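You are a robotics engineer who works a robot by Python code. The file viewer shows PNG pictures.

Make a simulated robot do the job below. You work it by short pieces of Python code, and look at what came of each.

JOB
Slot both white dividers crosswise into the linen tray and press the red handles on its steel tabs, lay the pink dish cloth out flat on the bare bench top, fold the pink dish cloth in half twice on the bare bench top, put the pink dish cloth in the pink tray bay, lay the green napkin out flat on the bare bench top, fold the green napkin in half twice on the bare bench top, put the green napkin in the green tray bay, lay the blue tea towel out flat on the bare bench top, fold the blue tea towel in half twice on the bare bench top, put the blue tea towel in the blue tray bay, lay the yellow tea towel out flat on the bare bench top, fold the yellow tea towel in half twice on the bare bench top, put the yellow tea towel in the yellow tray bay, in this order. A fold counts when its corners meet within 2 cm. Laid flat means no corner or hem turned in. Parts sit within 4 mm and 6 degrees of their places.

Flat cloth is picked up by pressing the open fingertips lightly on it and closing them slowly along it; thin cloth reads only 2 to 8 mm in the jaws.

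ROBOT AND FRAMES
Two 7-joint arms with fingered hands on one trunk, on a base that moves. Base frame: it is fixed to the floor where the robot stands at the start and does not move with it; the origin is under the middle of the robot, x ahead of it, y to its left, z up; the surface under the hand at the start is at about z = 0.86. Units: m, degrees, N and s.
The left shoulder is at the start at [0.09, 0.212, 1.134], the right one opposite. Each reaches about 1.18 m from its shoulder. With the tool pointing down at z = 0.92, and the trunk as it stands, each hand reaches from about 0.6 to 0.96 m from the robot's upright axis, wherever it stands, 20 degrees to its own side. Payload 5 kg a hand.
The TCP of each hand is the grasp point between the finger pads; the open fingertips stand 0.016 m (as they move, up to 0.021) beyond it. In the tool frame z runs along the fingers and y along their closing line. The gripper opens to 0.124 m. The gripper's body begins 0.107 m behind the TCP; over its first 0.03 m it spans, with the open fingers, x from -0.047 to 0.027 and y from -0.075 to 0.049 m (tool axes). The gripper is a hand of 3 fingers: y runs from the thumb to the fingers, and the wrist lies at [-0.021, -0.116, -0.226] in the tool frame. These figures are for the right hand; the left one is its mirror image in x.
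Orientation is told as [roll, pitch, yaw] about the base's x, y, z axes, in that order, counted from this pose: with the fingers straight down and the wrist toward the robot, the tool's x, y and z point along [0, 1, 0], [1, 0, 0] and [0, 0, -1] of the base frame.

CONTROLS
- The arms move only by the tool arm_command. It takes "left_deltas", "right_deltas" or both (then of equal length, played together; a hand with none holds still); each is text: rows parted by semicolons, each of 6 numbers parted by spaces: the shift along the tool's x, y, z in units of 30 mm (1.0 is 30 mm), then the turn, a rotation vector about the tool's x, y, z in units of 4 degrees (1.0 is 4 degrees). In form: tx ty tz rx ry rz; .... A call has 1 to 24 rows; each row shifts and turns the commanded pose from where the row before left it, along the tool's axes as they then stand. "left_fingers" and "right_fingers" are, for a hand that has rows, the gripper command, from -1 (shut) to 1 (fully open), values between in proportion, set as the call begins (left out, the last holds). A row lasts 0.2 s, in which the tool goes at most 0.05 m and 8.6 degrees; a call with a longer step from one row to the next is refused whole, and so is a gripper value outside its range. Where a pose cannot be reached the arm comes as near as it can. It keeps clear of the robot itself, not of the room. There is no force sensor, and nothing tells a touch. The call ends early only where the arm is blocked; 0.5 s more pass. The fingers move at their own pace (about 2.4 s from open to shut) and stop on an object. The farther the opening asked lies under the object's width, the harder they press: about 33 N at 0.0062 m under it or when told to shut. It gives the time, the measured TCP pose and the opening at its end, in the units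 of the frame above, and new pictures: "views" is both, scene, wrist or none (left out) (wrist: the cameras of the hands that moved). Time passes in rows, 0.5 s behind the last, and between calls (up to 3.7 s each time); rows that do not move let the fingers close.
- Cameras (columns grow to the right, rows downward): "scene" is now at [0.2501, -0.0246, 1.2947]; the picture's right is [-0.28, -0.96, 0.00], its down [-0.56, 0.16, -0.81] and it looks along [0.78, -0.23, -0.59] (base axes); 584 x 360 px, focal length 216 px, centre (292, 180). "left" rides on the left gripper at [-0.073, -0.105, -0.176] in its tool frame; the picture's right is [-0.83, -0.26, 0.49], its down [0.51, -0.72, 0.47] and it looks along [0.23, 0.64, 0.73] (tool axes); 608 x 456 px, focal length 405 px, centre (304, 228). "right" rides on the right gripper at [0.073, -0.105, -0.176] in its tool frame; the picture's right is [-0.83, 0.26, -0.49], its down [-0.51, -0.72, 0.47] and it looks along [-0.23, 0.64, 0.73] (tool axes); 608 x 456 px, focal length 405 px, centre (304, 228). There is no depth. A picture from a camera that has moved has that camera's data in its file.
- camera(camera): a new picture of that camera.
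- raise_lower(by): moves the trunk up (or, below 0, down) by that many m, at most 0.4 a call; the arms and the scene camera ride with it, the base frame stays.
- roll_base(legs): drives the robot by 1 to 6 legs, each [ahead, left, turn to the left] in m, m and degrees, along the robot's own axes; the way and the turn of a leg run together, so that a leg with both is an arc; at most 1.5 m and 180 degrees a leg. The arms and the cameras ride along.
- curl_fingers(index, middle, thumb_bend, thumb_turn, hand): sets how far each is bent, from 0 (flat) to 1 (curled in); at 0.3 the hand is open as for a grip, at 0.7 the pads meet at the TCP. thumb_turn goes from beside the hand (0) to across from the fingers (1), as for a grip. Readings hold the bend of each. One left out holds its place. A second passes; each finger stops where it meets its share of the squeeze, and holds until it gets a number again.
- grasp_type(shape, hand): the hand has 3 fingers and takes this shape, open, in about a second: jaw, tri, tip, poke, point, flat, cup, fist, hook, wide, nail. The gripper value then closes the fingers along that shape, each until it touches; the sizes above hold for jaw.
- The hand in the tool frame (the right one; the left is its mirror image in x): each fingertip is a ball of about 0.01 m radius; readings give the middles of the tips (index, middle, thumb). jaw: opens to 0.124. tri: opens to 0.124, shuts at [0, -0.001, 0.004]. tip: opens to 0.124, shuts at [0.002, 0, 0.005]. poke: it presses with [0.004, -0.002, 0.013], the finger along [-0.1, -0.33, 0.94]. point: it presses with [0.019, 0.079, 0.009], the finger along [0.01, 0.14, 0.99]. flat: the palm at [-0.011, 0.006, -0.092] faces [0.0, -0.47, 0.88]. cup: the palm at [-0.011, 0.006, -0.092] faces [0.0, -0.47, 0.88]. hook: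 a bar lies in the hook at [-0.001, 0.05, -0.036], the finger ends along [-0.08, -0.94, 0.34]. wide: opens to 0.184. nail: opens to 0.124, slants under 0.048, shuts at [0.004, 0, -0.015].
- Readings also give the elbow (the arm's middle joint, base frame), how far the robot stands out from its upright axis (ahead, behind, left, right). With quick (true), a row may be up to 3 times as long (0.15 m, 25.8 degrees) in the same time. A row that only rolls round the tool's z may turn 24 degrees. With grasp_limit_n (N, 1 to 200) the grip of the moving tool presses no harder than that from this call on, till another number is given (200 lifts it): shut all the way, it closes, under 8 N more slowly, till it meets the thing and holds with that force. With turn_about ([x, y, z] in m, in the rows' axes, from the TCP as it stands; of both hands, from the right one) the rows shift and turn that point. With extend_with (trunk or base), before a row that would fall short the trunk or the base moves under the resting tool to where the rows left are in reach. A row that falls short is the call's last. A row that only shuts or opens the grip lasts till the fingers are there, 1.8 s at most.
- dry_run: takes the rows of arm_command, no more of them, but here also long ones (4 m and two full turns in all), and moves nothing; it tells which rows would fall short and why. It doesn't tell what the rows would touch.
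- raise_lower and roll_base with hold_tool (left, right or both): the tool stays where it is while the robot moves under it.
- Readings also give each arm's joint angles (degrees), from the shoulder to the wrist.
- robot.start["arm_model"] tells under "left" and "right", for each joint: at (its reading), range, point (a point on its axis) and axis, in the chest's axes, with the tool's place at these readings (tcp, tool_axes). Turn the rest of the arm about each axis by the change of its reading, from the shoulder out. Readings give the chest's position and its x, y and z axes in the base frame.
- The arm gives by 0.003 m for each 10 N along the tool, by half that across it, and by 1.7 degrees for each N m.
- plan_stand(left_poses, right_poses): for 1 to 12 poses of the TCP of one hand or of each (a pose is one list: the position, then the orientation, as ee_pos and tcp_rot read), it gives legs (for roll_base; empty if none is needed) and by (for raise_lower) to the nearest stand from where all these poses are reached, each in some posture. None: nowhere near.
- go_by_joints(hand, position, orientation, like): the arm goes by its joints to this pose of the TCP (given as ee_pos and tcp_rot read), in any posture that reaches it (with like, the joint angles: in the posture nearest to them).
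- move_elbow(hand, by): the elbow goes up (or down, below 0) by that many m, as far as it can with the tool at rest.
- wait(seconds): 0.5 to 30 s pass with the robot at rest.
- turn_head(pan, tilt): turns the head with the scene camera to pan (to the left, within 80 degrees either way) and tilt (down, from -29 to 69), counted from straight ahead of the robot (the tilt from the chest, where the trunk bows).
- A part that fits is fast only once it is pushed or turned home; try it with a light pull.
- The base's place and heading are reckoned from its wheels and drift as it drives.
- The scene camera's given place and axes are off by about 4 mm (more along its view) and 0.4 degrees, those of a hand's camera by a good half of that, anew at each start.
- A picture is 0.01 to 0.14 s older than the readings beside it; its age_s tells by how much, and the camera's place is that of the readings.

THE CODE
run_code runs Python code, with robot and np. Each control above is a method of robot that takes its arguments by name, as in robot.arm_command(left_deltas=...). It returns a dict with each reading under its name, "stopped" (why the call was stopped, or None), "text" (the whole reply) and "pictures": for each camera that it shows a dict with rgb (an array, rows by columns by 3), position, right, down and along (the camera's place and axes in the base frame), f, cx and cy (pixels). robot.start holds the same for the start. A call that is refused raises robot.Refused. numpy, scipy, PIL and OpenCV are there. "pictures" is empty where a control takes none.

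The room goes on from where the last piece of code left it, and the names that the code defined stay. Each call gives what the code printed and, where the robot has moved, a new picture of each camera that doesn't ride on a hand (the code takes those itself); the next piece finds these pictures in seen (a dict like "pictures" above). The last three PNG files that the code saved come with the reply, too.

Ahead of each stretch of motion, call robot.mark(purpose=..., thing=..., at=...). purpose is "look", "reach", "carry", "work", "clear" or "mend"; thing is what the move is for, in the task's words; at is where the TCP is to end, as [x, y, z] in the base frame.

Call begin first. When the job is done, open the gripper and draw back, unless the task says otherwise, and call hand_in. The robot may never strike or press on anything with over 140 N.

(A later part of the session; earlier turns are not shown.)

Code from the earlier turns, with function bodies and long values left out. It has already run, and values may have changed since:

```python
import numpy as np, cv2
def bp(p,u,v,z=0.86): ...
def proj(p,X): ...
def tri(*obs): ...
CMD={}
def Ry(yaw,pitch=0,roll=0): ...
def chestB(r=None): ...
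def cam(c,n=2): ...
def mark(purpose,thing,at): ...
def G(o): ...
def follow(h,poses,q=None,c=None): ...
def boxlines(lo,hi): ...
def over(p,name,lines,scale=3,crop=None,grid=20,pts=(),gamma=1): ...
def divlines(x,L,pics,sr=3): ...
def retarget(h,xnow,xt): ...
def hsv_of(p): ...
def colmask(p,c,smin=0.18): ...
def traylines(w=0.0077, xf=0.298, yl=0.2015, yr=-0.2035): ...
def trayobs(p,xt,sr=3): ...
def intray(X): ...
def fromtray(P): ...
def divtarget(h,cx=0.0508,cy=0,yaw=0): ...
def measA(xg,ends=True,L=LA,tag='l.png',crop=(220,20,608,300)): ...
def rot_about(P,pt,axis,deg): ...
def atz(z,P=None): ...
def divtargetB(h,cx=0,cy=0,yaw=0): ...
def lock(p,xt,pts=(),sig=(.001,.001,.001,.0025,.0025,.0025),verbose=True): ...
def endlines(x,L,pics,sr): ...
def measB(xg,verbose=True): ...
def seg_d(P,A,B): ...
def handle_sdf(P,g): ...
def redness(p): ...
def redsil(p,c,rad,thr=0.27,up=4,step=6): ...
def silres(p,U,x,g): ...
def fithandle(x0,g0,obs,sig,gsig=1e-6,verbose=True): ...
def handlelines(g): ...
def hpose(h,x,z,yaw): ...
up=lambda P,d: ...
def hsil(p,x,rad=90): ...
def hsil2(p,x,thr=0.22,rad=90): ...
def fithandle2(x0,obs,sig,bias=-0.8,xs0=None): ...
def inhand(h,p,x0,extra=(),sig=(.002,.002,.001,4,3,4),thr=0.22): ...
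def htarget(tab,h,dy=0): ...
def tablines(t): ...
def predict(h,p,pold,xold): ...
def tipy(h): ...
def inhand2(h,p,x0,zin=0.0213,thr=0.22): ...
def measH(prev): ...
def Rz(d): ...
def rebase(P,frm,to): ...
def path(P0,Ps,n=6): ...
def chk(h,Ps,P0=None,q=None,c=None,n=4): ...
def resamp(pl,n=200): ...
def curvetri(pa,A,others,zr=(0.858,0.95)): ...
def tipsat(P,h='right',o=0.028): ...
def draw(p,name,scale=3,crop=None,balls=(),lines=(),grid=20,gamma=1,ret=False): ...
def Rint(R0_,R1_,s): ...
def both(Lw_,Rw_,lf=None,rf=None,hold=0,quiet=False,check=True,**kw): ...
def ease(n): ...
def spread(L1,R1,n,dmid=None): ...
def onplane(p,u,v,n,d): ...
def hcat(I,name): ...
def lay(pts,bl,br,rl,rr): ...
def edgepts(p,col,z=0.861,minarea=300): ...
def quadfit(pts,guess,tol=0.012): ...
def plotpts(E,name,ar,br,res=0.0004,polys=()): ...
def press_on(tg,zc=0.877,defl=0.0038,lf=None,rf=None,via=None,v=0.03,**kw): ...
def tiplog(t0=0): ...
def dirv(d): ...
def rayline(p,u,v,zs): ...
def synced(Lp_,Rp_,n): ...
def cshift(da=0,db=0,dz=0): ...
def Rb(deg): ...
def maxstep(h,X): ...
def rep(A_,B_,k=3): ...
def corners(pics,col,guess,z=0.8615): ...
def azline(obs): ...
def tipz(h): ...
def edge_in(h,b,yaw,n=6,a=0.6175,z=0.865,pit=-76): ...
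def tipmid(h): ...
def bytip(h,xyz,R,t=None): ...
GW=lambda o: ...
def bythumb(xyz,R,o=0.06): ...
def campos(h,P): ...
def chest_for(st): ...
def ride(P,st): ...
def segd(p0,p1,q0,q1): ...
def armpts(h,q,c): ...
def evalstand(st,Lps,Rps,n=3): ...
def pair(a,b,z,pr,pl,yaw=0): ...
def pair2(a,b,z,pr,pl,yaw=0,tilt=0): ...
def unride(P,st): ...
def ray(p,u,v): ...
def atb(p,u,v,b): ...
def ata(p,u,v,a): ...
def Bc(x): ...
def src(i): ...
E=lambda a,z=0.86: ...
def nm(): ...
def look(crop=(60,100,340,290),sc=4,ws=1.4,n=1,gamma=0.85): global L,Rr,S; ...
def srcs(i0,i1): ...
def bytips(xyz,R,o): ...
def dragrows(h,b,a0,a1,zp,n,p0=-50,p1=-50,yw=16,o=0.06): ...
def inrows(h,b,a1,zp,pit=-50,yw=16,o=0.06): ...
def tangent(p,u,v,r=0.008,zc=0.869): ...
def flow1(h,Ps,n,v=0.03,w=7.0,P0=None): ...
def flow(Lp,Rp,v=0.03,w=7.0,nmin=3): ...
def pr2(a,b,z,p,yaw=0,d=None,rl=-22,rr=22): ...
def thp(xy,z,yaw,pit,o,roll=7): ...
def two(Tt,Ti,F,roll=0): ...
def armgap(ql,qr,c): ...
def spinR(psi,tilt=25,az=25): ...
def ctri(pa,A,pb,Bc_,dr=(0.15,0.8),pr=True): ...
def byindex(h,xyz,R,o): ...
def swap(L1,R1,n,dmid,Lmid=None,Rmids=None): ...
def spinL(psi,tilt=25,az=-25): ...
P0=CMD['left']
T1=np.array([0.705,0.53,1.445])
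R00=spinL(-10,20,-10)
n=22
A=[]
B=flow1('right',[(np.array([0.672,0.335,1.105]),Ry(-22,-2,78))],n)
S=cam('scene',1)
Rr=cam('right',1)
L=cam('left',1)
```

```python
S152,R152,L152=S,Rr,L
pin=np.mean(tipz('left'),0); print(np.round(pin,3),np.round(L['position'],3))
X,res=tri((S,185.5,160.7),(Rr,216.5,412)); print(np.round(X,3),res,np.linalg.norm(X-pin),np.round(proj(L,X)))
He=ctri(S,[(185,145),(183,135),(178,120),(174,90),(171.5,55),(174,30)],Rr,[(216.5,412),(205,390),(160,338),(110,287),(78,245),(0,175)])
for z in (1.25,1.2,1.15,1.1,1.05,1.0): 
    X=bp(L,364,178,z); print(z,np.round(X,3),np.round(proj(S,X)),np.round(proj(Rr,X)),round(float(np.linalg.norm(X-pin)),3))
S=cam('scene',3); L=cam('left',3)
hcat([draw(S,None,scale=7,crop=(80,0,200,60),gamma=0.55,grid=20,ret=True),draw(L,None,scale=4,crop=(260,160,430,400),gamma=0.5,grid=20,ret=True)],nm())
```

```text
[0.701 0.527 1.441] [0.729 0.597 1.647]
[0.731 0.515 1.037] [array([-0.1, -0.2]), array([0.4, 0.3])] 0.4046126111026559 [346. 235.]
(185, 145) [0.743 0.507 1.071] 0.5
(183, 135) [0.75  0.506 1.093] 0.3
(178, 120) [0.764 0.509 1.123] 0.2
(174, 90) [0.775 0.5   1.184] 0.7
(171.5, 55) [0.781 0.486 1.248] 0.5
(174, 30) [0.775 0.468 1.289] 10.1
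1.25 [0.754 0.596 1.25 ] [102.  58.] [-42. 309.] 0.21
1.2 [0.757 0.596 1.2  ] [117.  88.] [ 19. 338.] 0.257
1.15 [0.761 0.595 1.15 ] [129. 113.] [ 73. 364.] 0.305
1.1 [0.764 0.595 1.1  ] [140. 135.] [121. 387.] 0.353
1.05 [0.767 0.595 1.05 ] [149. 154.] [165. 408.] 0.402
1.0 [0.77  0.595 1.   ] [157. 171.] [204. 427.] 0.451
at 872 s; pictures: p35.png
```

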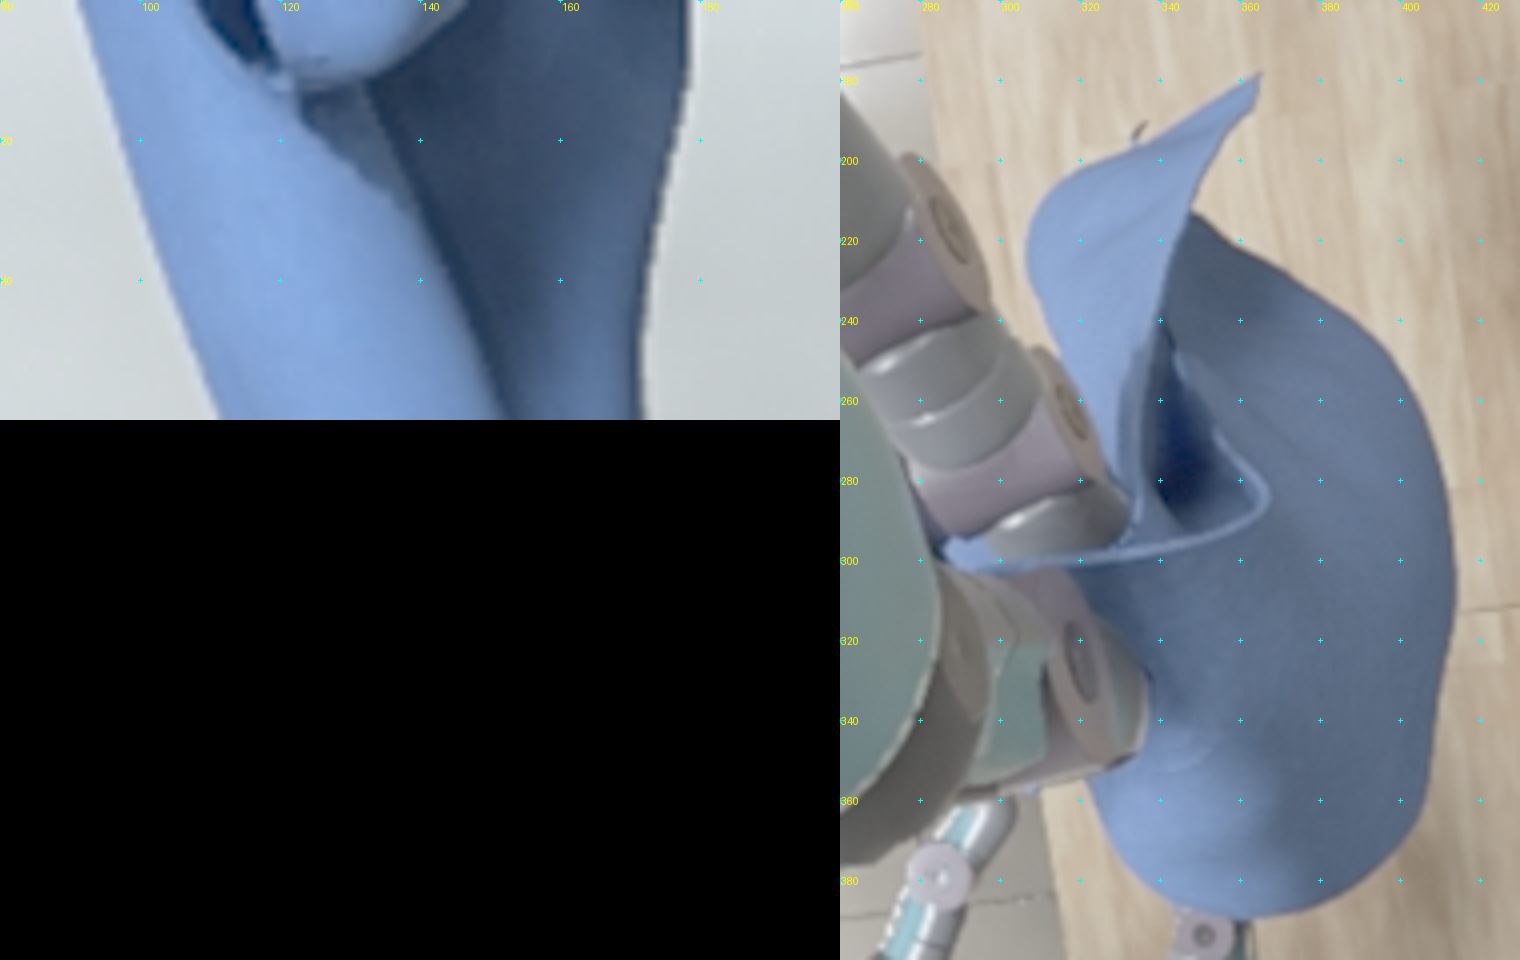

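```python
c0_=chestB()
for dz in (0,0.12,0.2):
  c=(c0_[0]+[0,0,dz],c0_[1])
  for (a_,b_,z_) in ((0.66,0.50,1.40),(0.60,0.46,1.40),(0.70,0.56,1.40),(0.62,0.36,1.40)):
    for pit,rl in ((-5,0),(0,15)):
        Ps=[(np.array([a_,b_,z_]),Ry(psi,p_,r_)) for psi,p_,r_ in [(50,10,0),(-10,-20,0),(-60,-15,rl),(-100,-10,rl),(-130,pit,rl),(-150,pit,rl),(-170,pit,rl)]]
        oL=follow('left',path(CMD['left'],Ps,4),None,c)
        print(dz,(a_,b_,z_),pit,rl,[round(float(x[1]),3) for x in oL[3::4]],np.round(oL[-5][0]).astype(int).tolist())
for yw in (30,50,70,90):
    for (a_,b_) in ((0.74,0.50),(0.70,0.40)):
        oR=follow('right',path(CMD['right'],[(np.array([a_,b_,1.08]),Ry(yw,-2,78))],12)); print('R',yw,a_,b_,round(max(x[1] for x in oR),3),np.round(oR[-1][0]).astype(int).tolist(),np.round(oR[-1][2],2))
```

```text
0 (0.66, 0.5, 1.4) -5 0 [0.028, 0.0, 0.0, 0.0, 0.0, 0.037, 0.084] [163, 24, -100, 61, 164, -114, -90]
0 (0.66, 0.5, 1.4) 0 15 [0.028, 0.0, 0.0, 0.0, 0.0, 0.0, 0.034] [154, 26, -78, 62, 149, -114, -89]
0 (0.6, 0.46, 1.4) -5 0 [0.044, 0.0, 0.0, 0.0, 0.0, 0.009, 0.061] [161, 23, -91, 66, 164, -114, -80]
0 (0.6, 0.46, 1.4) 0 15 [0.044, 0.0, 0.0, 0.0, 0.0, 0.0, 0.008] [143, 23, -54, 73, 140, -114, -71]
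0 (0.7, 0.56, 1.4) -5 0 [0.016, 0.0, 0.0, 0.0, 0.011, 0.062, 0.107] [166, 26, -109, 59, 164, -114, -99]
0 (0.7, 0.56, 1.4) 0 15 [0.016, 0.0, 0.0, 0.0, 0.0, 0.008, 0.057] [167, 27, -108, 55, 164, -114, -108]
0 (0.62, 0.36, 1.4) -5 0 [0.033, 0.0, 0.0, 0.0, 0.0, 0.004, 0.056] [160, 11, -91, 54, 164, -114, -81]
0 (0.62, 0.36, 1.4) 0 15 [0.033, 0.0, 0.0, 0.0, 0.0, 0.0, 0.002] [144, 13, -55, 65, 135, -112, -72]
0.12 (0.66, 0.5, 1.4) -5 0 [0.0, 0.0, 0.0, 0.0, 0.0, 0.0, 0.029] [150, 27, -90, 69, 154, -114, -87]
0.12 (0.66, 0.5, 1.4) 0 15 [0.0, 0.0, 0.0, 0.0, 0.0, 0.0, 0.0] [139, 32, -67, 78, 139, -109, -85]
0.12 (0.6, 0.46, 1.4) -5 0 [0.0, 0.0, 0.0, 0.0, 0.0, 0.0, 0.006] [137, 25, -63, 79, 144, -114, -67]
0.12 (0.6, 0.46, 1.4) 0 15 [0.0, 0.0, 0.0, 0.0, 0.0, 0.0, 0.0] [138, 32, -64, 88, 141, -103, -77]
0.12 (0.7, 0.56, 1.4) -5 0 [0.0, 0.0, 0.0, 0.0, 0.0, 0.011, 0.047] [162, 26, -116, 63, 164, -114, -105]
0.12 (0.7, 0.56, 1.4) 0 15 [0.0, 0.0, 0.0, 0.0, 0.0, 0.0, 0.005] [140, 33, -70, 70, 138, -114, -93]
0.12 (0.62, 0.36, 1.4) -5 0 [0.0, 0.0, 0.0, 0.0, 0.0, 0.0, 0.004] [136, 14, -62, 70, 139, -113, -66]
0.12 (0.62, 0.36, 1.4) 0 15 [0.0, 0.0, 0.0, 0.0, 0.0, 0.0, 0.0] [138, 21, -64, 81, 136, -101, -75]
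0.2 (0.66, 0.5, 1.4) -5 0 [0.0, 0.0, 0.0, 0.0, 0.0, 0.0, 0.0] [135, 29, -72, 76, 141, -114, -80]
0.2 (0.66, 0.5, 1.4) 0 15 [0.0, 0.0, 0.0, 0.0, 0.0, 0.0, 0.0] [136, 36, -72, 85, 138, -102, -89]
0.2 (0.6, 0.46, 1.4) -5 0 [0.0, 0.0, 0.0, 0.0, 0.0, 0.0, 0.0] [132, 29, -67, 87, 142, -109, -71]
0.2 (0.6, 0.46, 1.4) 0 15 [0.0, 0.0, 0.0, 0.0, 0.0, 0.0, 0.0] [134, 36, -69, 95, 138, -97, -81]
0.2 (0.7, 0.56, 1.4) -5 0 [0.0, 0.0, 0.0, 0.0, 0.0, 0.0, 0.013] [147, 31, -95, 68, 149, -114, -97]
0.2 (0.7, 0.56, 1.4) 0 15 [0.0, 0.0, 0.0, 0.0, 0.0, 0.0, 0.0] [137, 38, -74, 78, 138, -108, -96]
0.2 (0.62, 0.36, 1.4) -5 0 [0.0, 0.0, 0.0, 0.0, 0.0, 0.0, 0.0] [132, 18, -68, 78, 138, -107, -70]
0.2 (0.62, 0.36, 1.4) 0 15 [0.0, 0.0, 0.0, 0.0, 0.0, 0.0, 0.0] [135, 25, -70, 88, 135, -94, -79]
R 30 0.74 0.5 0.0 [145, 35, -126, 95, 38, 34, 142] [ 0.46 -0.04  1.27]
R 30 0.7 0.4 0.0 [153, 44, -135, 101, 37, 40, 140] [ 0.4  -0.11  1.29]
R 50 0.74 0.5 0.0 [145, 24, -132, 77, 33, 62, 147] [0.5  0.04 1.28]
R 50 0.7 0.4 0.0 [150, 34, -138, 86, 31, 66, 144] [ 0.45 -0.04  1.3 ]
R 70 0.74 0.5 0.0 [140, 13, -133, 57, 28, 88, 150] [0.54 0.12 1.24]
R 70 0.7 0.4 0.0 [145, 24, -137, 70, 26, 89, 145] [0.5  0.04 1.27]
R 90 0.74 0.5 0.0 [128, 2, -114, 30, 9, 114, 158] [0.55 0.22 1.15]
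R 90 0.7 0.4 0.0 [139, 13, -135, 54, 21, 110, 145] [0.54 0.12 1.24]
at 872 s; pictures: none, as the robot has not moved
```

```python
Lp=[(np.array([0.70,0.53,1.43]),spinL(55,33,-40)),(np.array([0.68,0.52,1.425]),Ry(-10,-25,0)),(np.array([0.655,0.51,1.415]),Ry(-75,-15,3))]
Rp=[(np.array([0.70,0.31,1.095]),Ry(10,-2,75))]
A,B=flow(Lp,Rp,w=7.6); print(len(A)); rep(A,B,10)
mark('work','blue tea towel',Lp[-1][0])
r=both(A,B,hold=1)
```

```text
32
left step (np.float64(0.003), np.float64(7.7)) [[166, 31, -86, 74, 116, -114, 162], [170, 37, -88, 96, 86, -103, 122], [166, 46, -84, 106, 82, -77, 52], [151, 44, -69, 88, 123, -77, -13], [151, 43, -69, 87, 125, -78, -17]] e 0.0
right step (np.float64(0.002), np.float64(1.3)) [[110, 69, -76, 137, 17, -39, 153], [115, 71, -81, 131, 28, -23, 142], [149, 67, -121, 122, 58, 2, 116], [166, 57, -145, 114, 49, 22, 129], [167, 56, -146, 114, 49, 23, 129]] e 0.0002
t 880.4 stopped: None base [-0.0146  0.4203 -0.1   ] chest z 1.1459
  left [0.6528 0.5101 1.4141] [  2.9 -15.2 -74.9] open 0.0 elb [0.45 0.91 1.27] q [140  39 -51  87 115 -87 -11] err [-2.2  0.1 -0.9]
  right [0.6989 0.31   1.0972] [75.2 -2.   9.8] open 0.0498 elb [ 0.3  -0.2   1.26] q [ 160   61 -136  114   33   19  142] err [-1.1  0.   2.2]
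at 881 s; pictures: scene
```

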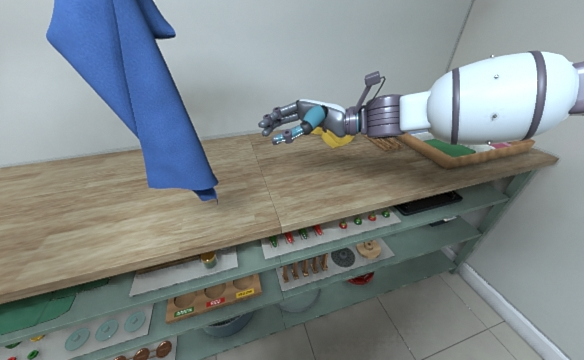

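```python
S=cam('scene',1); Rr=cam('right',1); L=cam('left',1)
hcat([draw(S,None,scale=4.6,crop=(70,0,270,200),gamma=0.55,grid=20,ret=True),draw(Rr,None,scale=2,crop=(0,0,450,456),gamma=0.55,grid=40,ret=True)],nm())
draw(L,nm(),scale=1.6,gamma=0.55,grid=40)
```

```text
at 882 s; pictures: p36.png, p37.png
```

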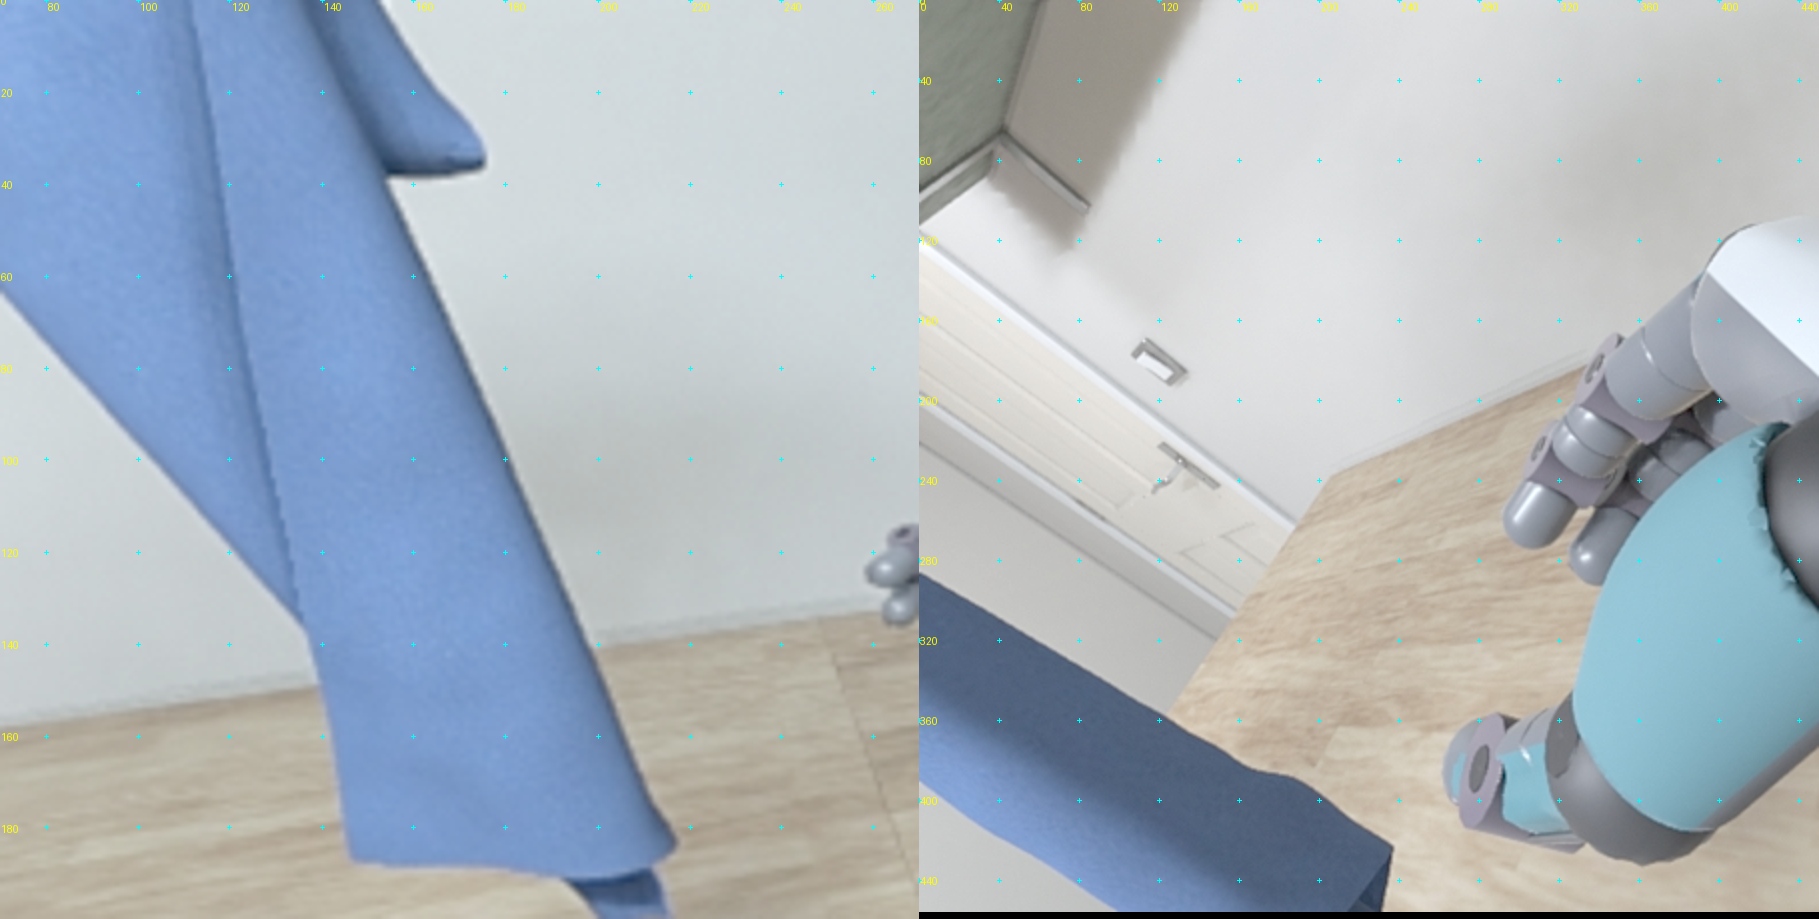

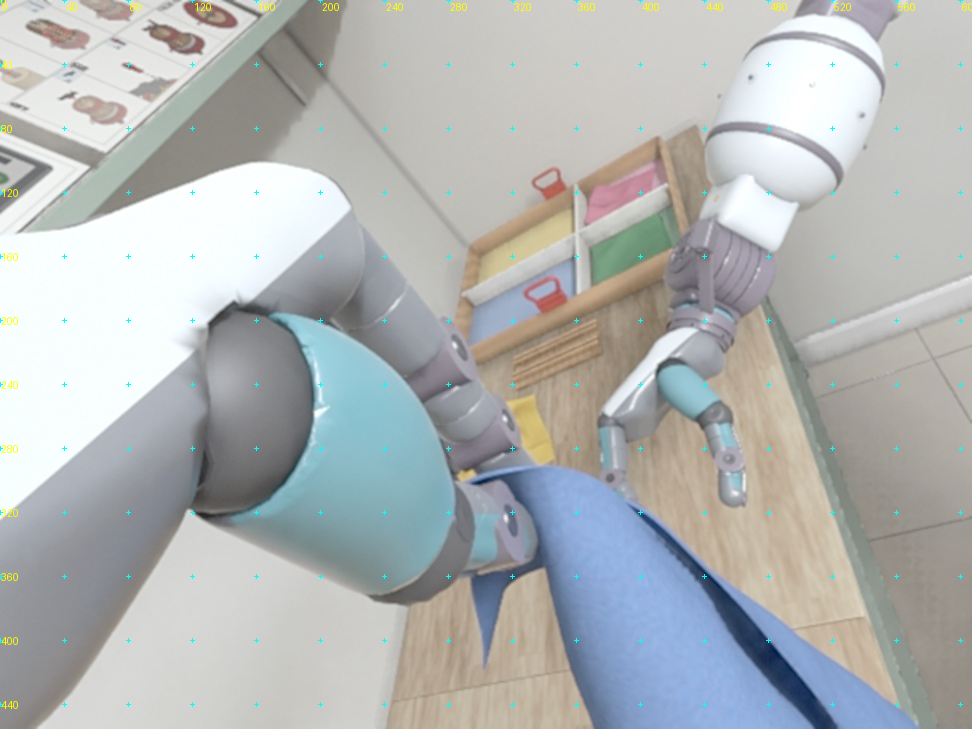

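```python
pin=np.mean(tipz('left'),0); d=ray(S,146,187); o_=S['position']-pin
for Lr in (0.343,):
    bq=o_@d; disc=bq**2-(o_@o_-Lr**2); print([np.round(S['position']+d*(-bq+s*np.sqrt(max(disc,0))),3) for s in (-1,1)],np.round(pin,3))
for a_,b_,z_ in ((0.60,0.45,1.35),(0.58,0.42,1.35),(0.58,0.46,1.33),(0.56,0.42,1.36)):
    for psi,pit,rl in ((-165,-6,8),(-175,-5,12)):
        Ps=[(np.array([0.62,0.48,1.38]),Ry(-120,-12,5)),(np.array([a_,b_,z_]),Ry(psi,pit,rl))]
        oL=follow('left',path(CMD['left'],Ps,8))
        C=np.array([a_+0.065,b_+0.04,z_-0.335]); oR=follow('right',path(CMD['right'],[(C,Ry(45,-2,78))],8))
        print((a_,b_,z_),psi,round(float(oL[-1][1]),3),np.round(oL[-1][0]).astype(int).tolist(),np.round(oL[-1][2],2),'R',round(float(oR[-1][1]),3),np.round(oR[-1][0]).astype(int).tolist(),round(armgap(oL[-1][0],oR[-1][0],chestB()),2))
```

```text
[array([0.384, 0.463, 1.206]), array([0.586, 0.554, 1.077])] [0.656 0.51  1.41 ]
(0.6, 0.45, 1.35) -165 0.003 [157, 24, -91, 71, 164, -114, -96] [0.45 0.79 1.39] R 0.0 [142, 34, -128, 95, 30, 47, 140] 0.34
(0.6, 0.45, 1.35) -175 0.018 [158, 25, -92, 73, 164, -114, -106] [0.45 0.8  1.39] R 0.0 [142, 34, -128, 95, 30, 47, 140] 0.33
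(0.58, 0.42, 1.35) -165 0.0 [150, 22, -76, 73, 158, -114, -86] [0.48 0.78 1.34] R 0.0 [143, 38, -130, 99, 29, 47, 139] 0.34
(0.58, 0.42, 1.35) -175 0.006 [157, 22, -88, 73, 164, -114, -102] [0.46 0.78 1.38] R 0.0 [143, 38, -130, 99, 29, 47, 139] 0.34
(0.58, 0.46, 1.33) -165 0.0 [149, 27, -78, 77, 158, -114, -88] [0.47 0.82 1.33] R 0.0 [140, 35, -128, 98, 31, 44, 137] 0.34
(0.58, 0.46, 1.33) -175 0.005 [157, 27, -91, 77, 164, -114, -105] [0.45 0.82 1.38] R 0.0 [140, 35, -128, 98, 31, 44, 137] 0.34
(0.56, 0.42, 1.36) -165 0.0 [148, 22, -71, 75, 156, -114, -80] [0.49 0.78 1.33] R 0.0 [145, 40, -130, 103, 29, 45, 139] 0.34
(0.56, 0.42, 1.36) -175 0.003 [156, 23, -84, 75, 164, -114, -98] [0.46 0.78 1.38] R 0.0 [145, 40, -130, 103, 29, 45, 139] 0.34
at 882 s; pictures: none, as the robot has not moved
```

```python
Lp=[(np.array([0.62,0.48,1.385]),Ry(-120,-13,5)),(np.array([0.585,0.44,1.355]),Ry(-166,-7,7))]
Rp=[(np.array([0.745,0.35,1.055]),Ry(30,-2,77)),(np.array([0.755,0.405,1.035]),Ry(46,-2,78))]
A,B=flow(Lp,Rp,w=7.0); print(len(A)); rep(A,B,10)
mark('work','blue tea towel',Lp[-1][0])
r=both(A,B,rf=G(0.036),hold=1)
```

```text
16
left step (np.float64(0.009), np.float64(7.1)) [[139, 38, -51, 86, 117, -88, -14], [135, 22, -47, 73, 140, -114, -55], [156, 24, -87, 72, 164, -114, -92]] e 0.0057
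right step (np.float64(0.01), np.float64(2.8)) [[159, 60, -136, 112, 33, 21, 142], [145, 40, -133, 86, 29, 54, 145], [141, 33, -132, 77, 27, 64, 146]] e 0.0002
t 886.1 stopped: None base [-0.0145  0.4204 -0.1   ] chest z 1.1472
  left [0.5832 0.439  1.3536] [   7.2   -6.7 -165.7] open 0.0 elb [0.46 0.79 1.38] q [ 156   23  -87   72  164 -115  -92] err [-1.8 -1.  -1.4]
  right [0.7547 0.4058 1.037 ] [77.8 -2.  46.1] open 0.0373 elb [ 0.48 -0.04  1.22] q [ 139   35 -126   77   22   62  149] err [-0.3  0.8  2. ]
at 886 s; pictures: scene
```

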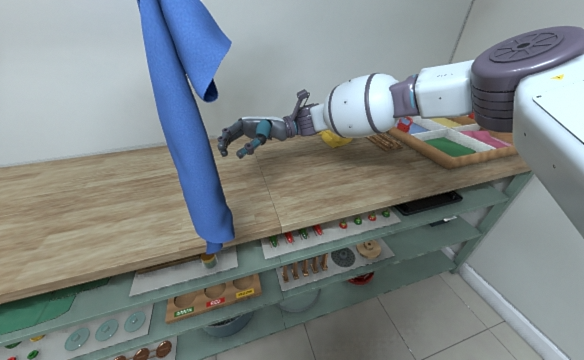

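```python
S=cam('scene',1); Rr=cam('right',1); L=cam('left',1)
hcat([draw(S,None,scale=3.6,crop=(100,20,340,260),gamma=0.55,grid=20,ret=True),draw(Rr,None,scale=2,crop=(0,0,450,456),gamma=0.55,grid=40,ret=True)],nm())
draw(L,nm(),scale=1.6,gamma=0.55,grid=40)
```

```text
at 887 s; pictures: p38.png, p39.png
```

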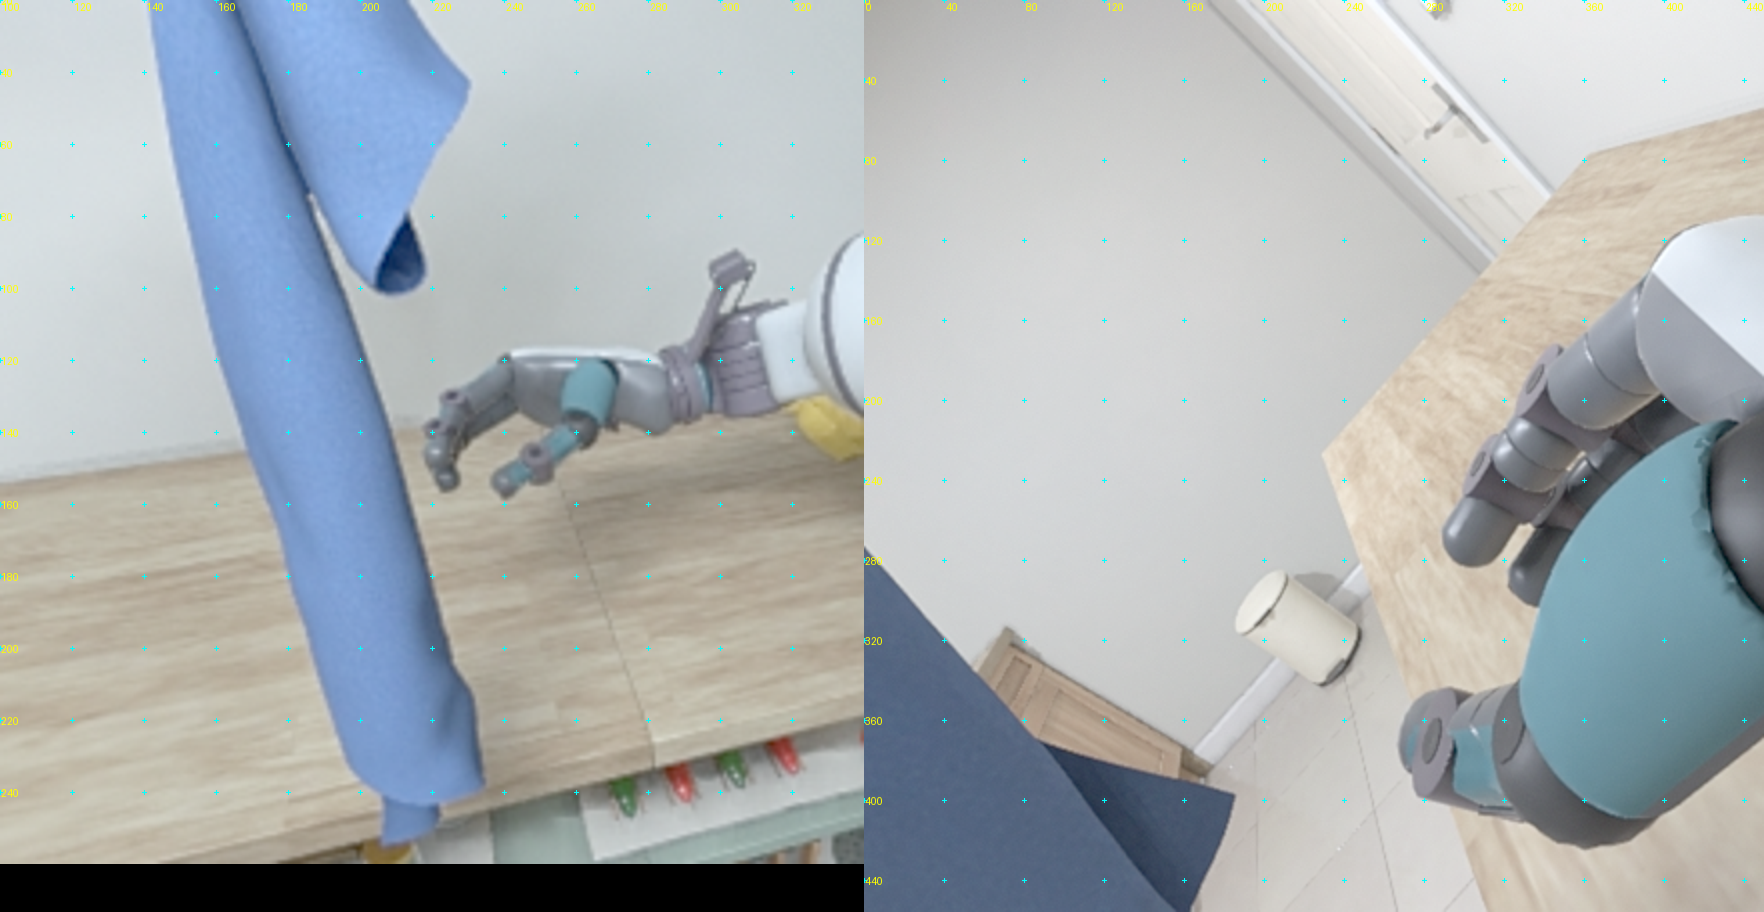

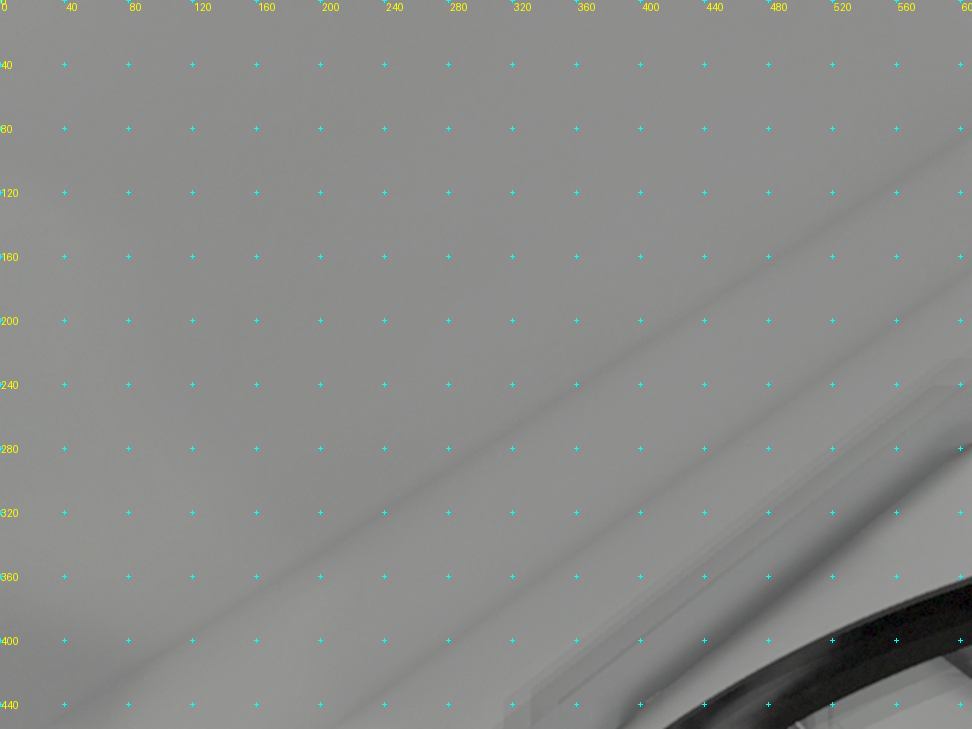

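```python
R153,S153=Rr,S
pin=np.mean(tipz('left'),0); d=ray(Rr,185,397); print(np.round(Rr['position'],3),np.round(d,3),np.round(pin,3))
for t in np.arange(0.2,0.42,0.03):
    X=Rr['position']+t*d; print(round(t,2),np.round(X,3),round(float(np.linalg.norm(X-pin)),3),np.round(proj(S,X)))
```

```text
[0.791 0.219 1.141] [-0.473  0.801 -0.367] [0.584 0.436 1.349]
0.2 [0.696 0.379 1.067] 0.309 [243. 148.]
0.23 [0.682 0.403 1.056] 0.311 [234. 157.]
0.26 [0.668 0.427 1.045] 0.315 [224. 166.]
0.29 [0.654 0.451 1.034] 0.323 [214. 175.]
0.32 [0.64  0.475 1.023] 0.333 [203. 185.]
0.35 [0.625 0.499 1.012] 0.345 [192. 195.]
0.38 [0.611 0.523 1.001] 0.36 [181. 206.]
0.41 [0.597 0.547 0.99 ] 0.376 [169. 217.]
at 887 s; pictures: none, as the robot has not moved
```

```python
_,B=flow(None,[(np.array([0.715,0.46,1.032]),Ry(62,-2,78))],v=0.018); rep(None,B,10)
mark('reach','blue tea towel',[0.615,0.495,1.035])
r=both(None,B,hold=1)
S=cam('scene',2); Rr=cam('right',2)
hcat([draw(S,None,scale=3.6,crop=(100,20,340,260),gamma=0.55,grid=20,ret=True),draw(Rr,None,scale=2.6,crop=(0,120,380,456),gamma=0.5,grid=20,ret=True,lines=[[R153['position']+t*d for t in (0.3,0.38)]])],nm())
```

```text
right step (np.float64(0.014), np.float64(3.3)) [[138, 34, -126, 77, 21, 64, 149], [137, 26, -125, 72, 19, 74, 149]] e 0.0002
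t 888.3 stopped: None base [-0.0145  0.4204 -0.1   ] chest z 1.1472
  left [0.584  0.4397 1.3544] [   7.2   -6.7 -165.7] open 0.0 elb [0.46 0.79 1.38] q [ 156   23  -87   72  164 -115  -92] err [-1.  -0.3 -0.6]
  right [0.7158 0.4582 1.0332] [77.8 -2.  61.7] open 0.0373 elb [0.51 0.02 1.21] q [ 136   26 -124   72   18   74  150] err [ 0.8 -1.8  1.2]
at 889 s; pictures: scene, p0.png
```

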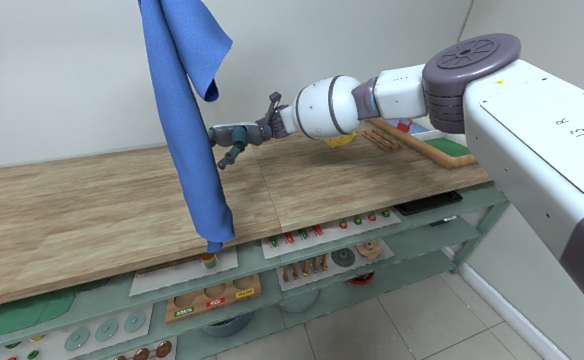

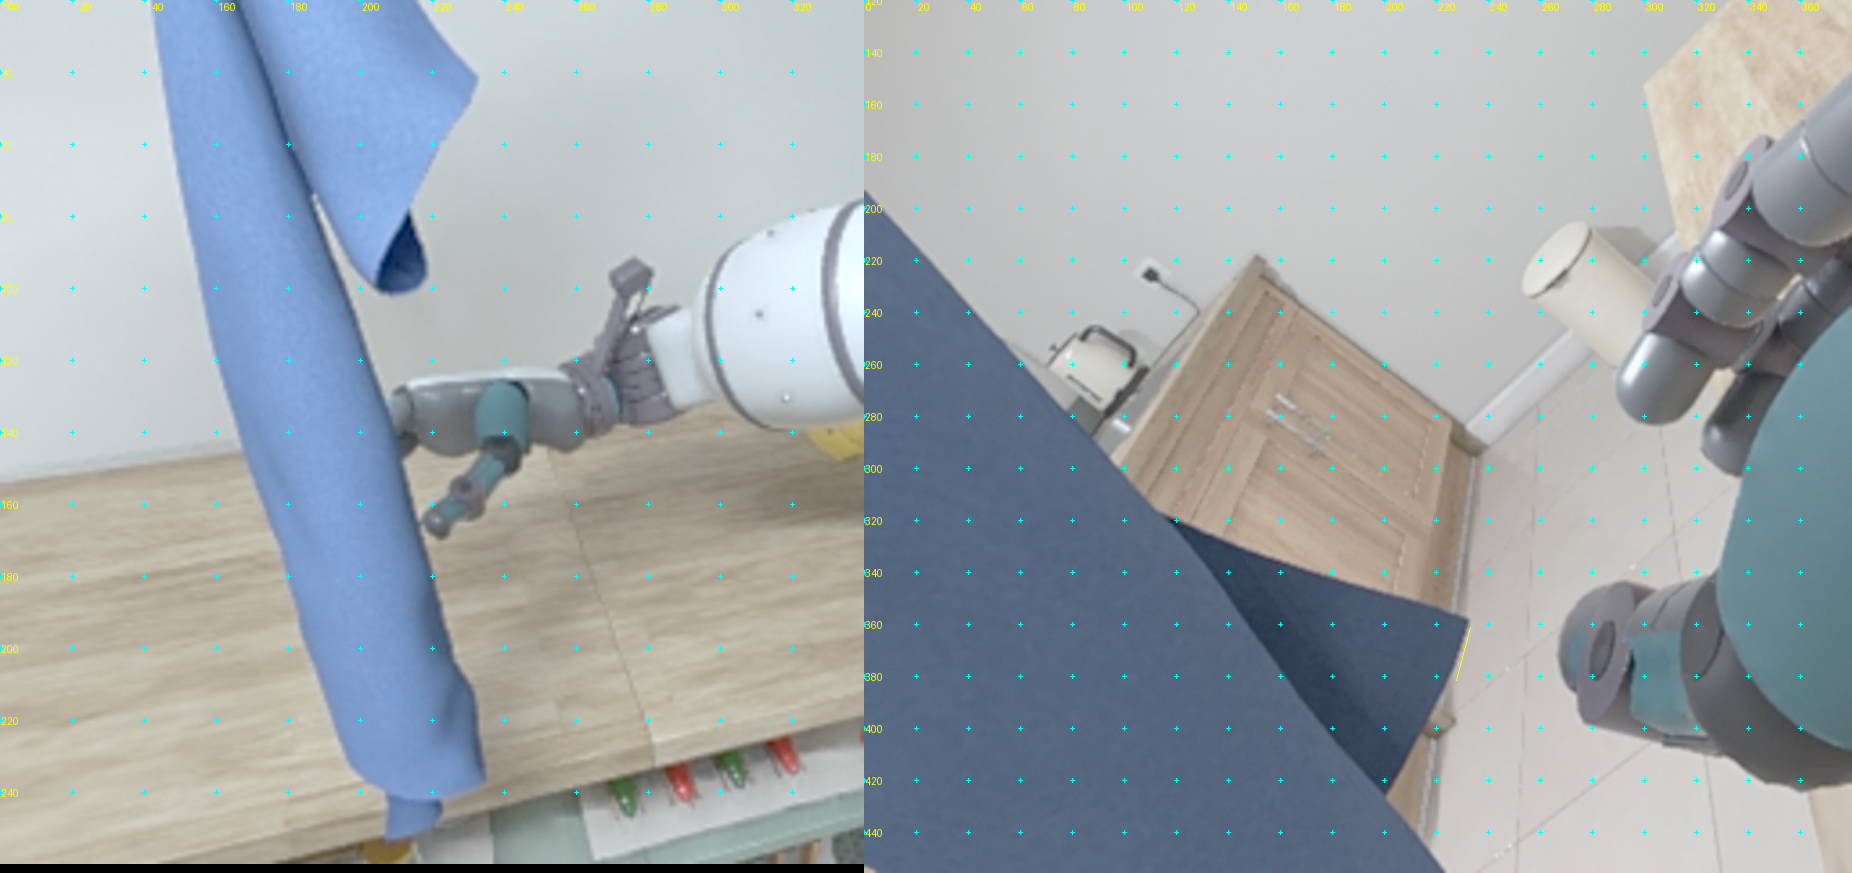

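```python
Rr=cam('right',3); S=cam('scene',3); R154,S154=Rr,S
hcat([draw(S,None,scale=6,crop=(160,130,260,260),gamma=0.5,grid=10,ret=True),draw(Rr,None,scale=5,crop=(90,290,290,456),gamma=0.4,grid=20,ret=True)],nm())
print(tri((R153,185,397),(Rr,232.5,358)))
d2=ray(Rr,232.5,358); print(np.round(Rr['position'],3),np.round(d2,3))
for t in np.arange(0.26,0.42,0.02):
    X=Rr['position']+t*d2; print(round(t,2),np.round(X,3),round(float(np.linalg.norm(X-pin)),3),np.round(proj(S,X)),np.round(proj(R153,X)))
```

```text
(array([0.6036, 0.5355, 0.9963]), [array([-0.7, -0.1]), array([0.8, 0.2])])
[0.801 0.289 1.138] [-0.57   0.713 -0.408]
0.26 [0.653 0.474 1.032] 0.327 [203. 178.] [187. 378.]
0.28 [0.641 0.488 1.024] 0.334 [197. 185.] [186. 383.]
0.3 [0.63  0.502 1.016] 0.343 [190. 193.] [185. 388.]
0.32 [0.618 0.517 1.008] 0.353 [183. 201.] [184. 392.]
0.34 [0.607 0.531 0.999] 0.363 [176. 209.] [184. 396.]
0.36 [0.596 0.545 0.991] 0.374 [169. 217.] [183. 399.]
0.38 [0.584 0.559 0.983] 0.386 [162. 226.] [182. 402.]
0.4 [0.573 0.574 0.975] 0.399 [154. 235.] [182. 405.]
at 889 s; pictures: p1.png
```

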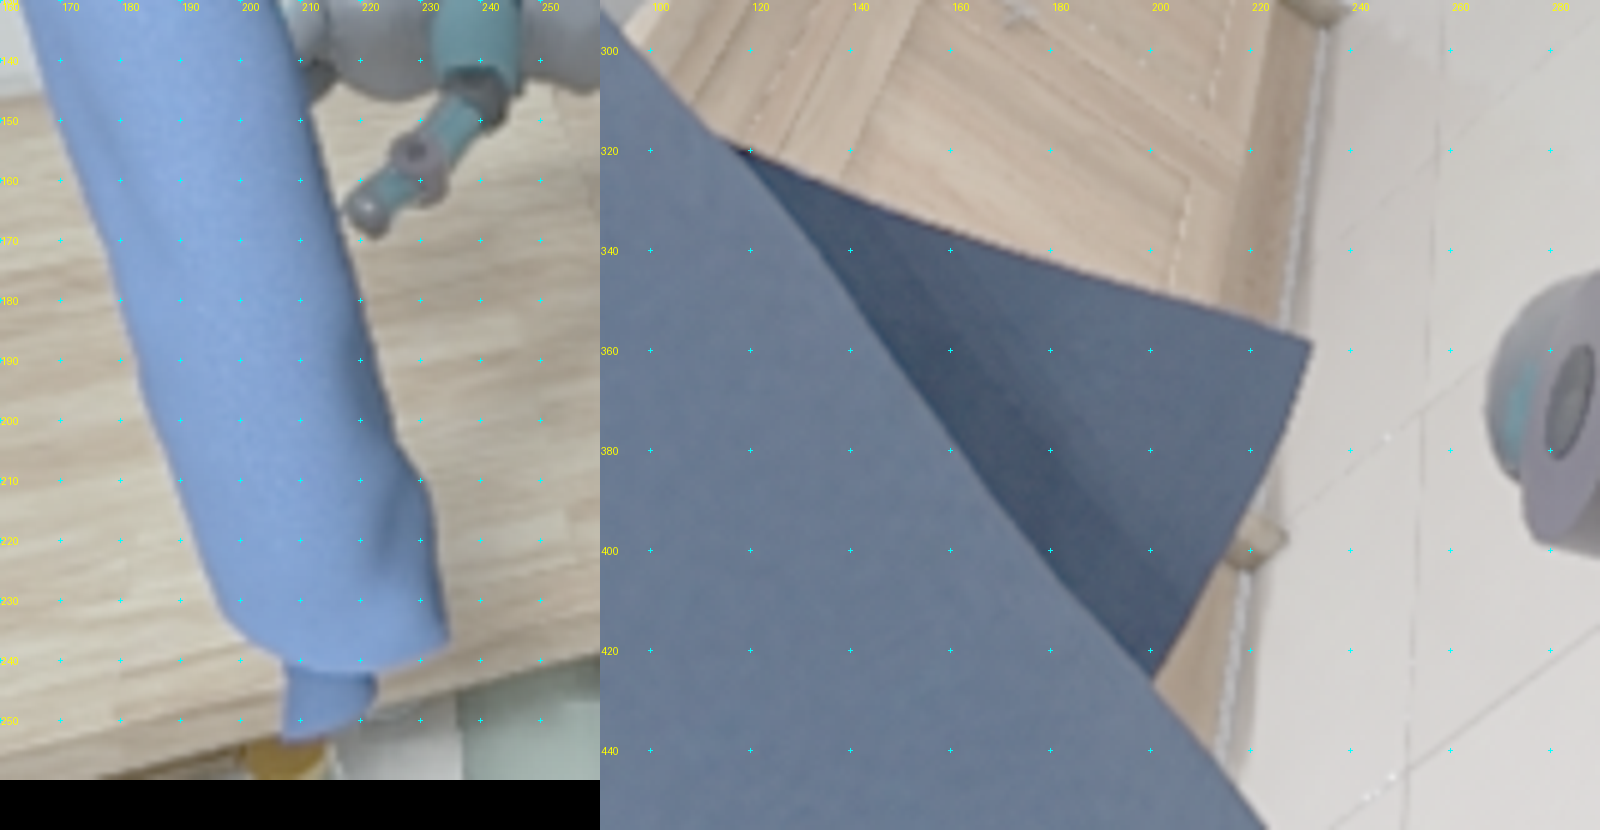

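```python
_,B=flow(None,[(np.array([0.668,0.50,1.03]),Ry(72,-2,78))],v=0.018); rep(None,B,10)
r=both(None,B,hold=1)
S=cam('scene',2); Rr=cam('right',3); R155=Rr
hcat([draw(S,None,scale=5,crop=(150,110,270,260),gamma=0.55,grid=20,ret=True),draw(Rr,None,scale=3.3,crop=(60,200,380,456),gamma=0.45,grid=20,ret=True,lines=[[R154['position']+t*d2 for t in (0.28,0.34)]],balls=[np.r_[R154['position']+0.30*d2,0.002]])],nm())
```

```text
right step (np.float64(0.015), np.float64(2.5)) [[136, 26, -124, 72, 18, 75, 150], [136, 22, -123, 73, 17, 78, 149]] e 0.0002
t 890.1 stopped: None base [-0.0145  0.4203 -0.1   ] chest z 1.1493
  left [0.5839 0.4394 1.3544] [   7.2   -6.7 -165.7] open 0.0 elb [0.46 0.79 1.38] q [ 156   23  -88   72  163 -115  -92] err [-1.1 -0.6 -0.6]
  right [0.6679 0.4982 1.0321] [77.8 -2.1 71.8] open 0.0373 elb [0.52 0.06 1.22] q [ 136   22 -123   73   17   78  149] err [-0.1 -1.8  2.1]
at 890 s; pictures: scene, p2.png
```

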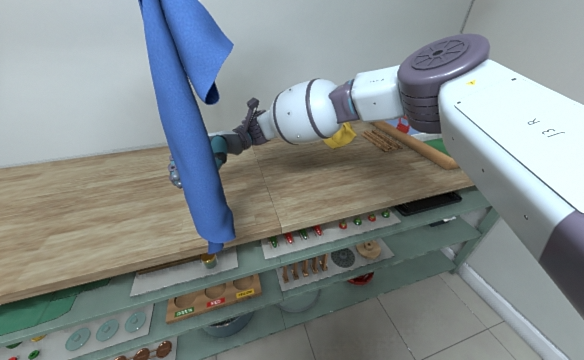

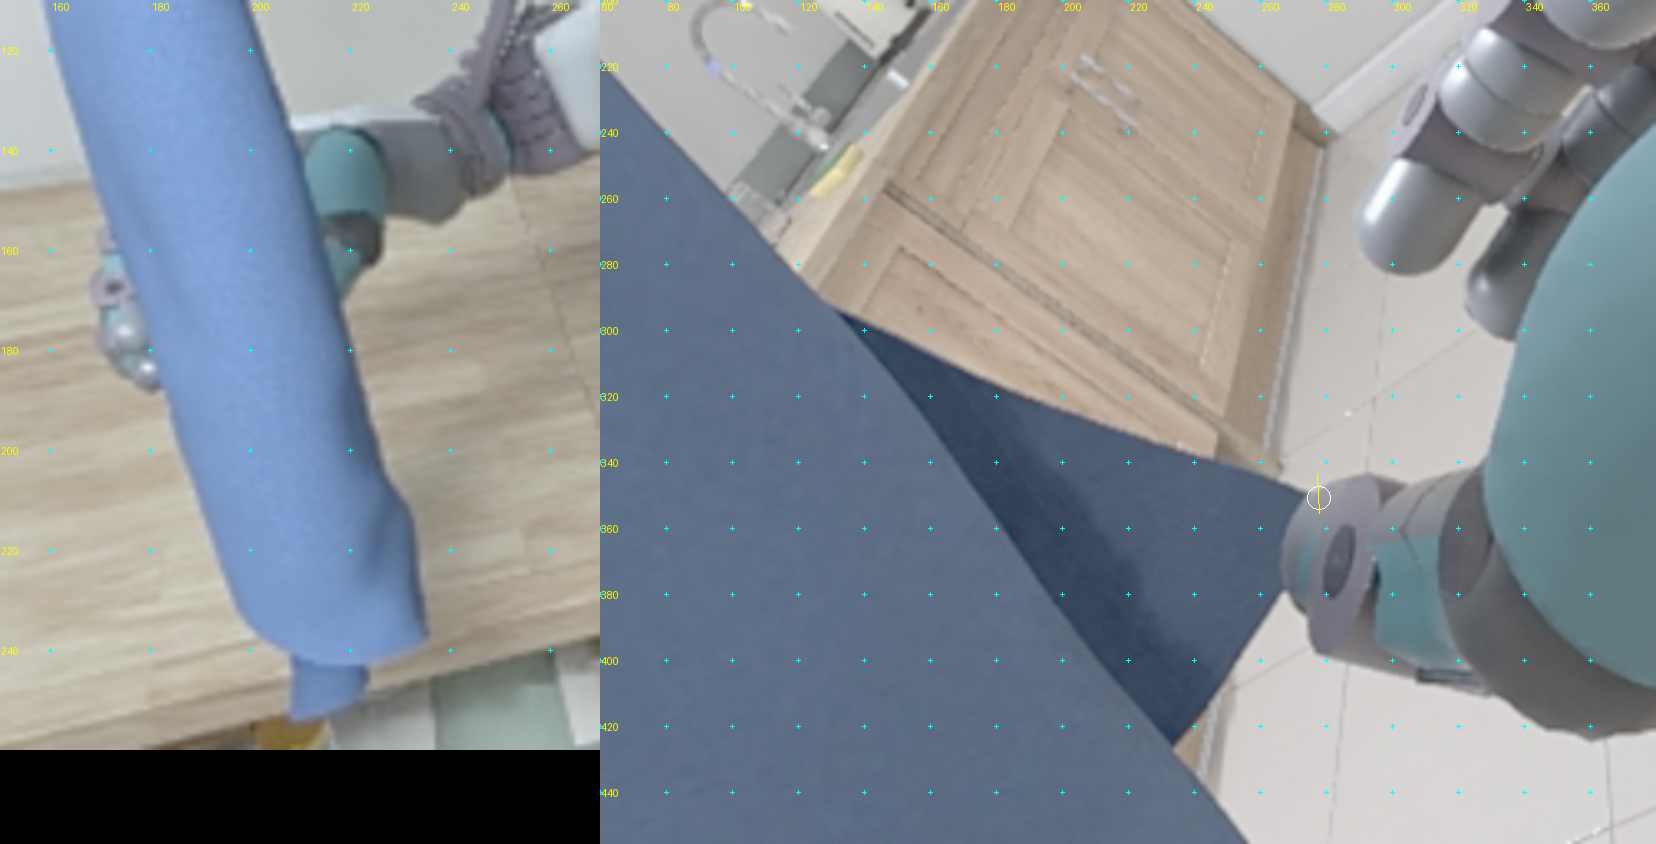

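```python
C0=R154['position']+0.30*d2
for p_,pts_ in ((R154,[(226,378),(213,402),(200,426)]),(R155,[(266,380),(250,404),(234,426)])):
    for z in (1.016,1.012): print(z,[np.round(bp(p_,u,v,z)-C0,3).tolist()[:2] for u,v in pts_])
def onsphere(p_,u,v,c_,r_):
    d_=ray(p_,u,v); o_=p_['position']-c_; bq=o_@d_; disc=bq**2-(o_@o_-r_**2); return [p_['position']+d_*(-bq+s*np.sqrt(max(disc,0))) for s in (-1,1)]
for u,v in [(200,349),(160,336),(120,320)]:
    d_=ray(R154,u,v); ts=np.arange(0.2,0.4,0.001); Xs=R154['position']+ts[:,None]*d_
    e=np.linalg.norm(Xs-C0,axis=1)+np.linalg.norm(Xs-pin,axis=1); i=np.argmin(e); print(np.round(Xs[i],3),round(float(e[i]),3))
```

```text
1.016 [[-0.004, -0.015], [-0.015, -0.028], [-0.025, -0.039]]
1.012 [[-0.01, -0.009], [-0.021, -0.022], [-0.031, -0.034]]
1.016 [[-0.006, -0.017], [-0.017, -0.027], [-0.028, -0.036]]
1.012 [[-0.012, -0.012], [-0.023, -0.023], [-0.034, -0.032]]
[0.626 0.497 1.04 ] 0.343
[0.622 0.491 1.068] 0.343
[0.619 0.488 1.094] 0.343
at 890 s; pictures: none, as the robot has not moved
```

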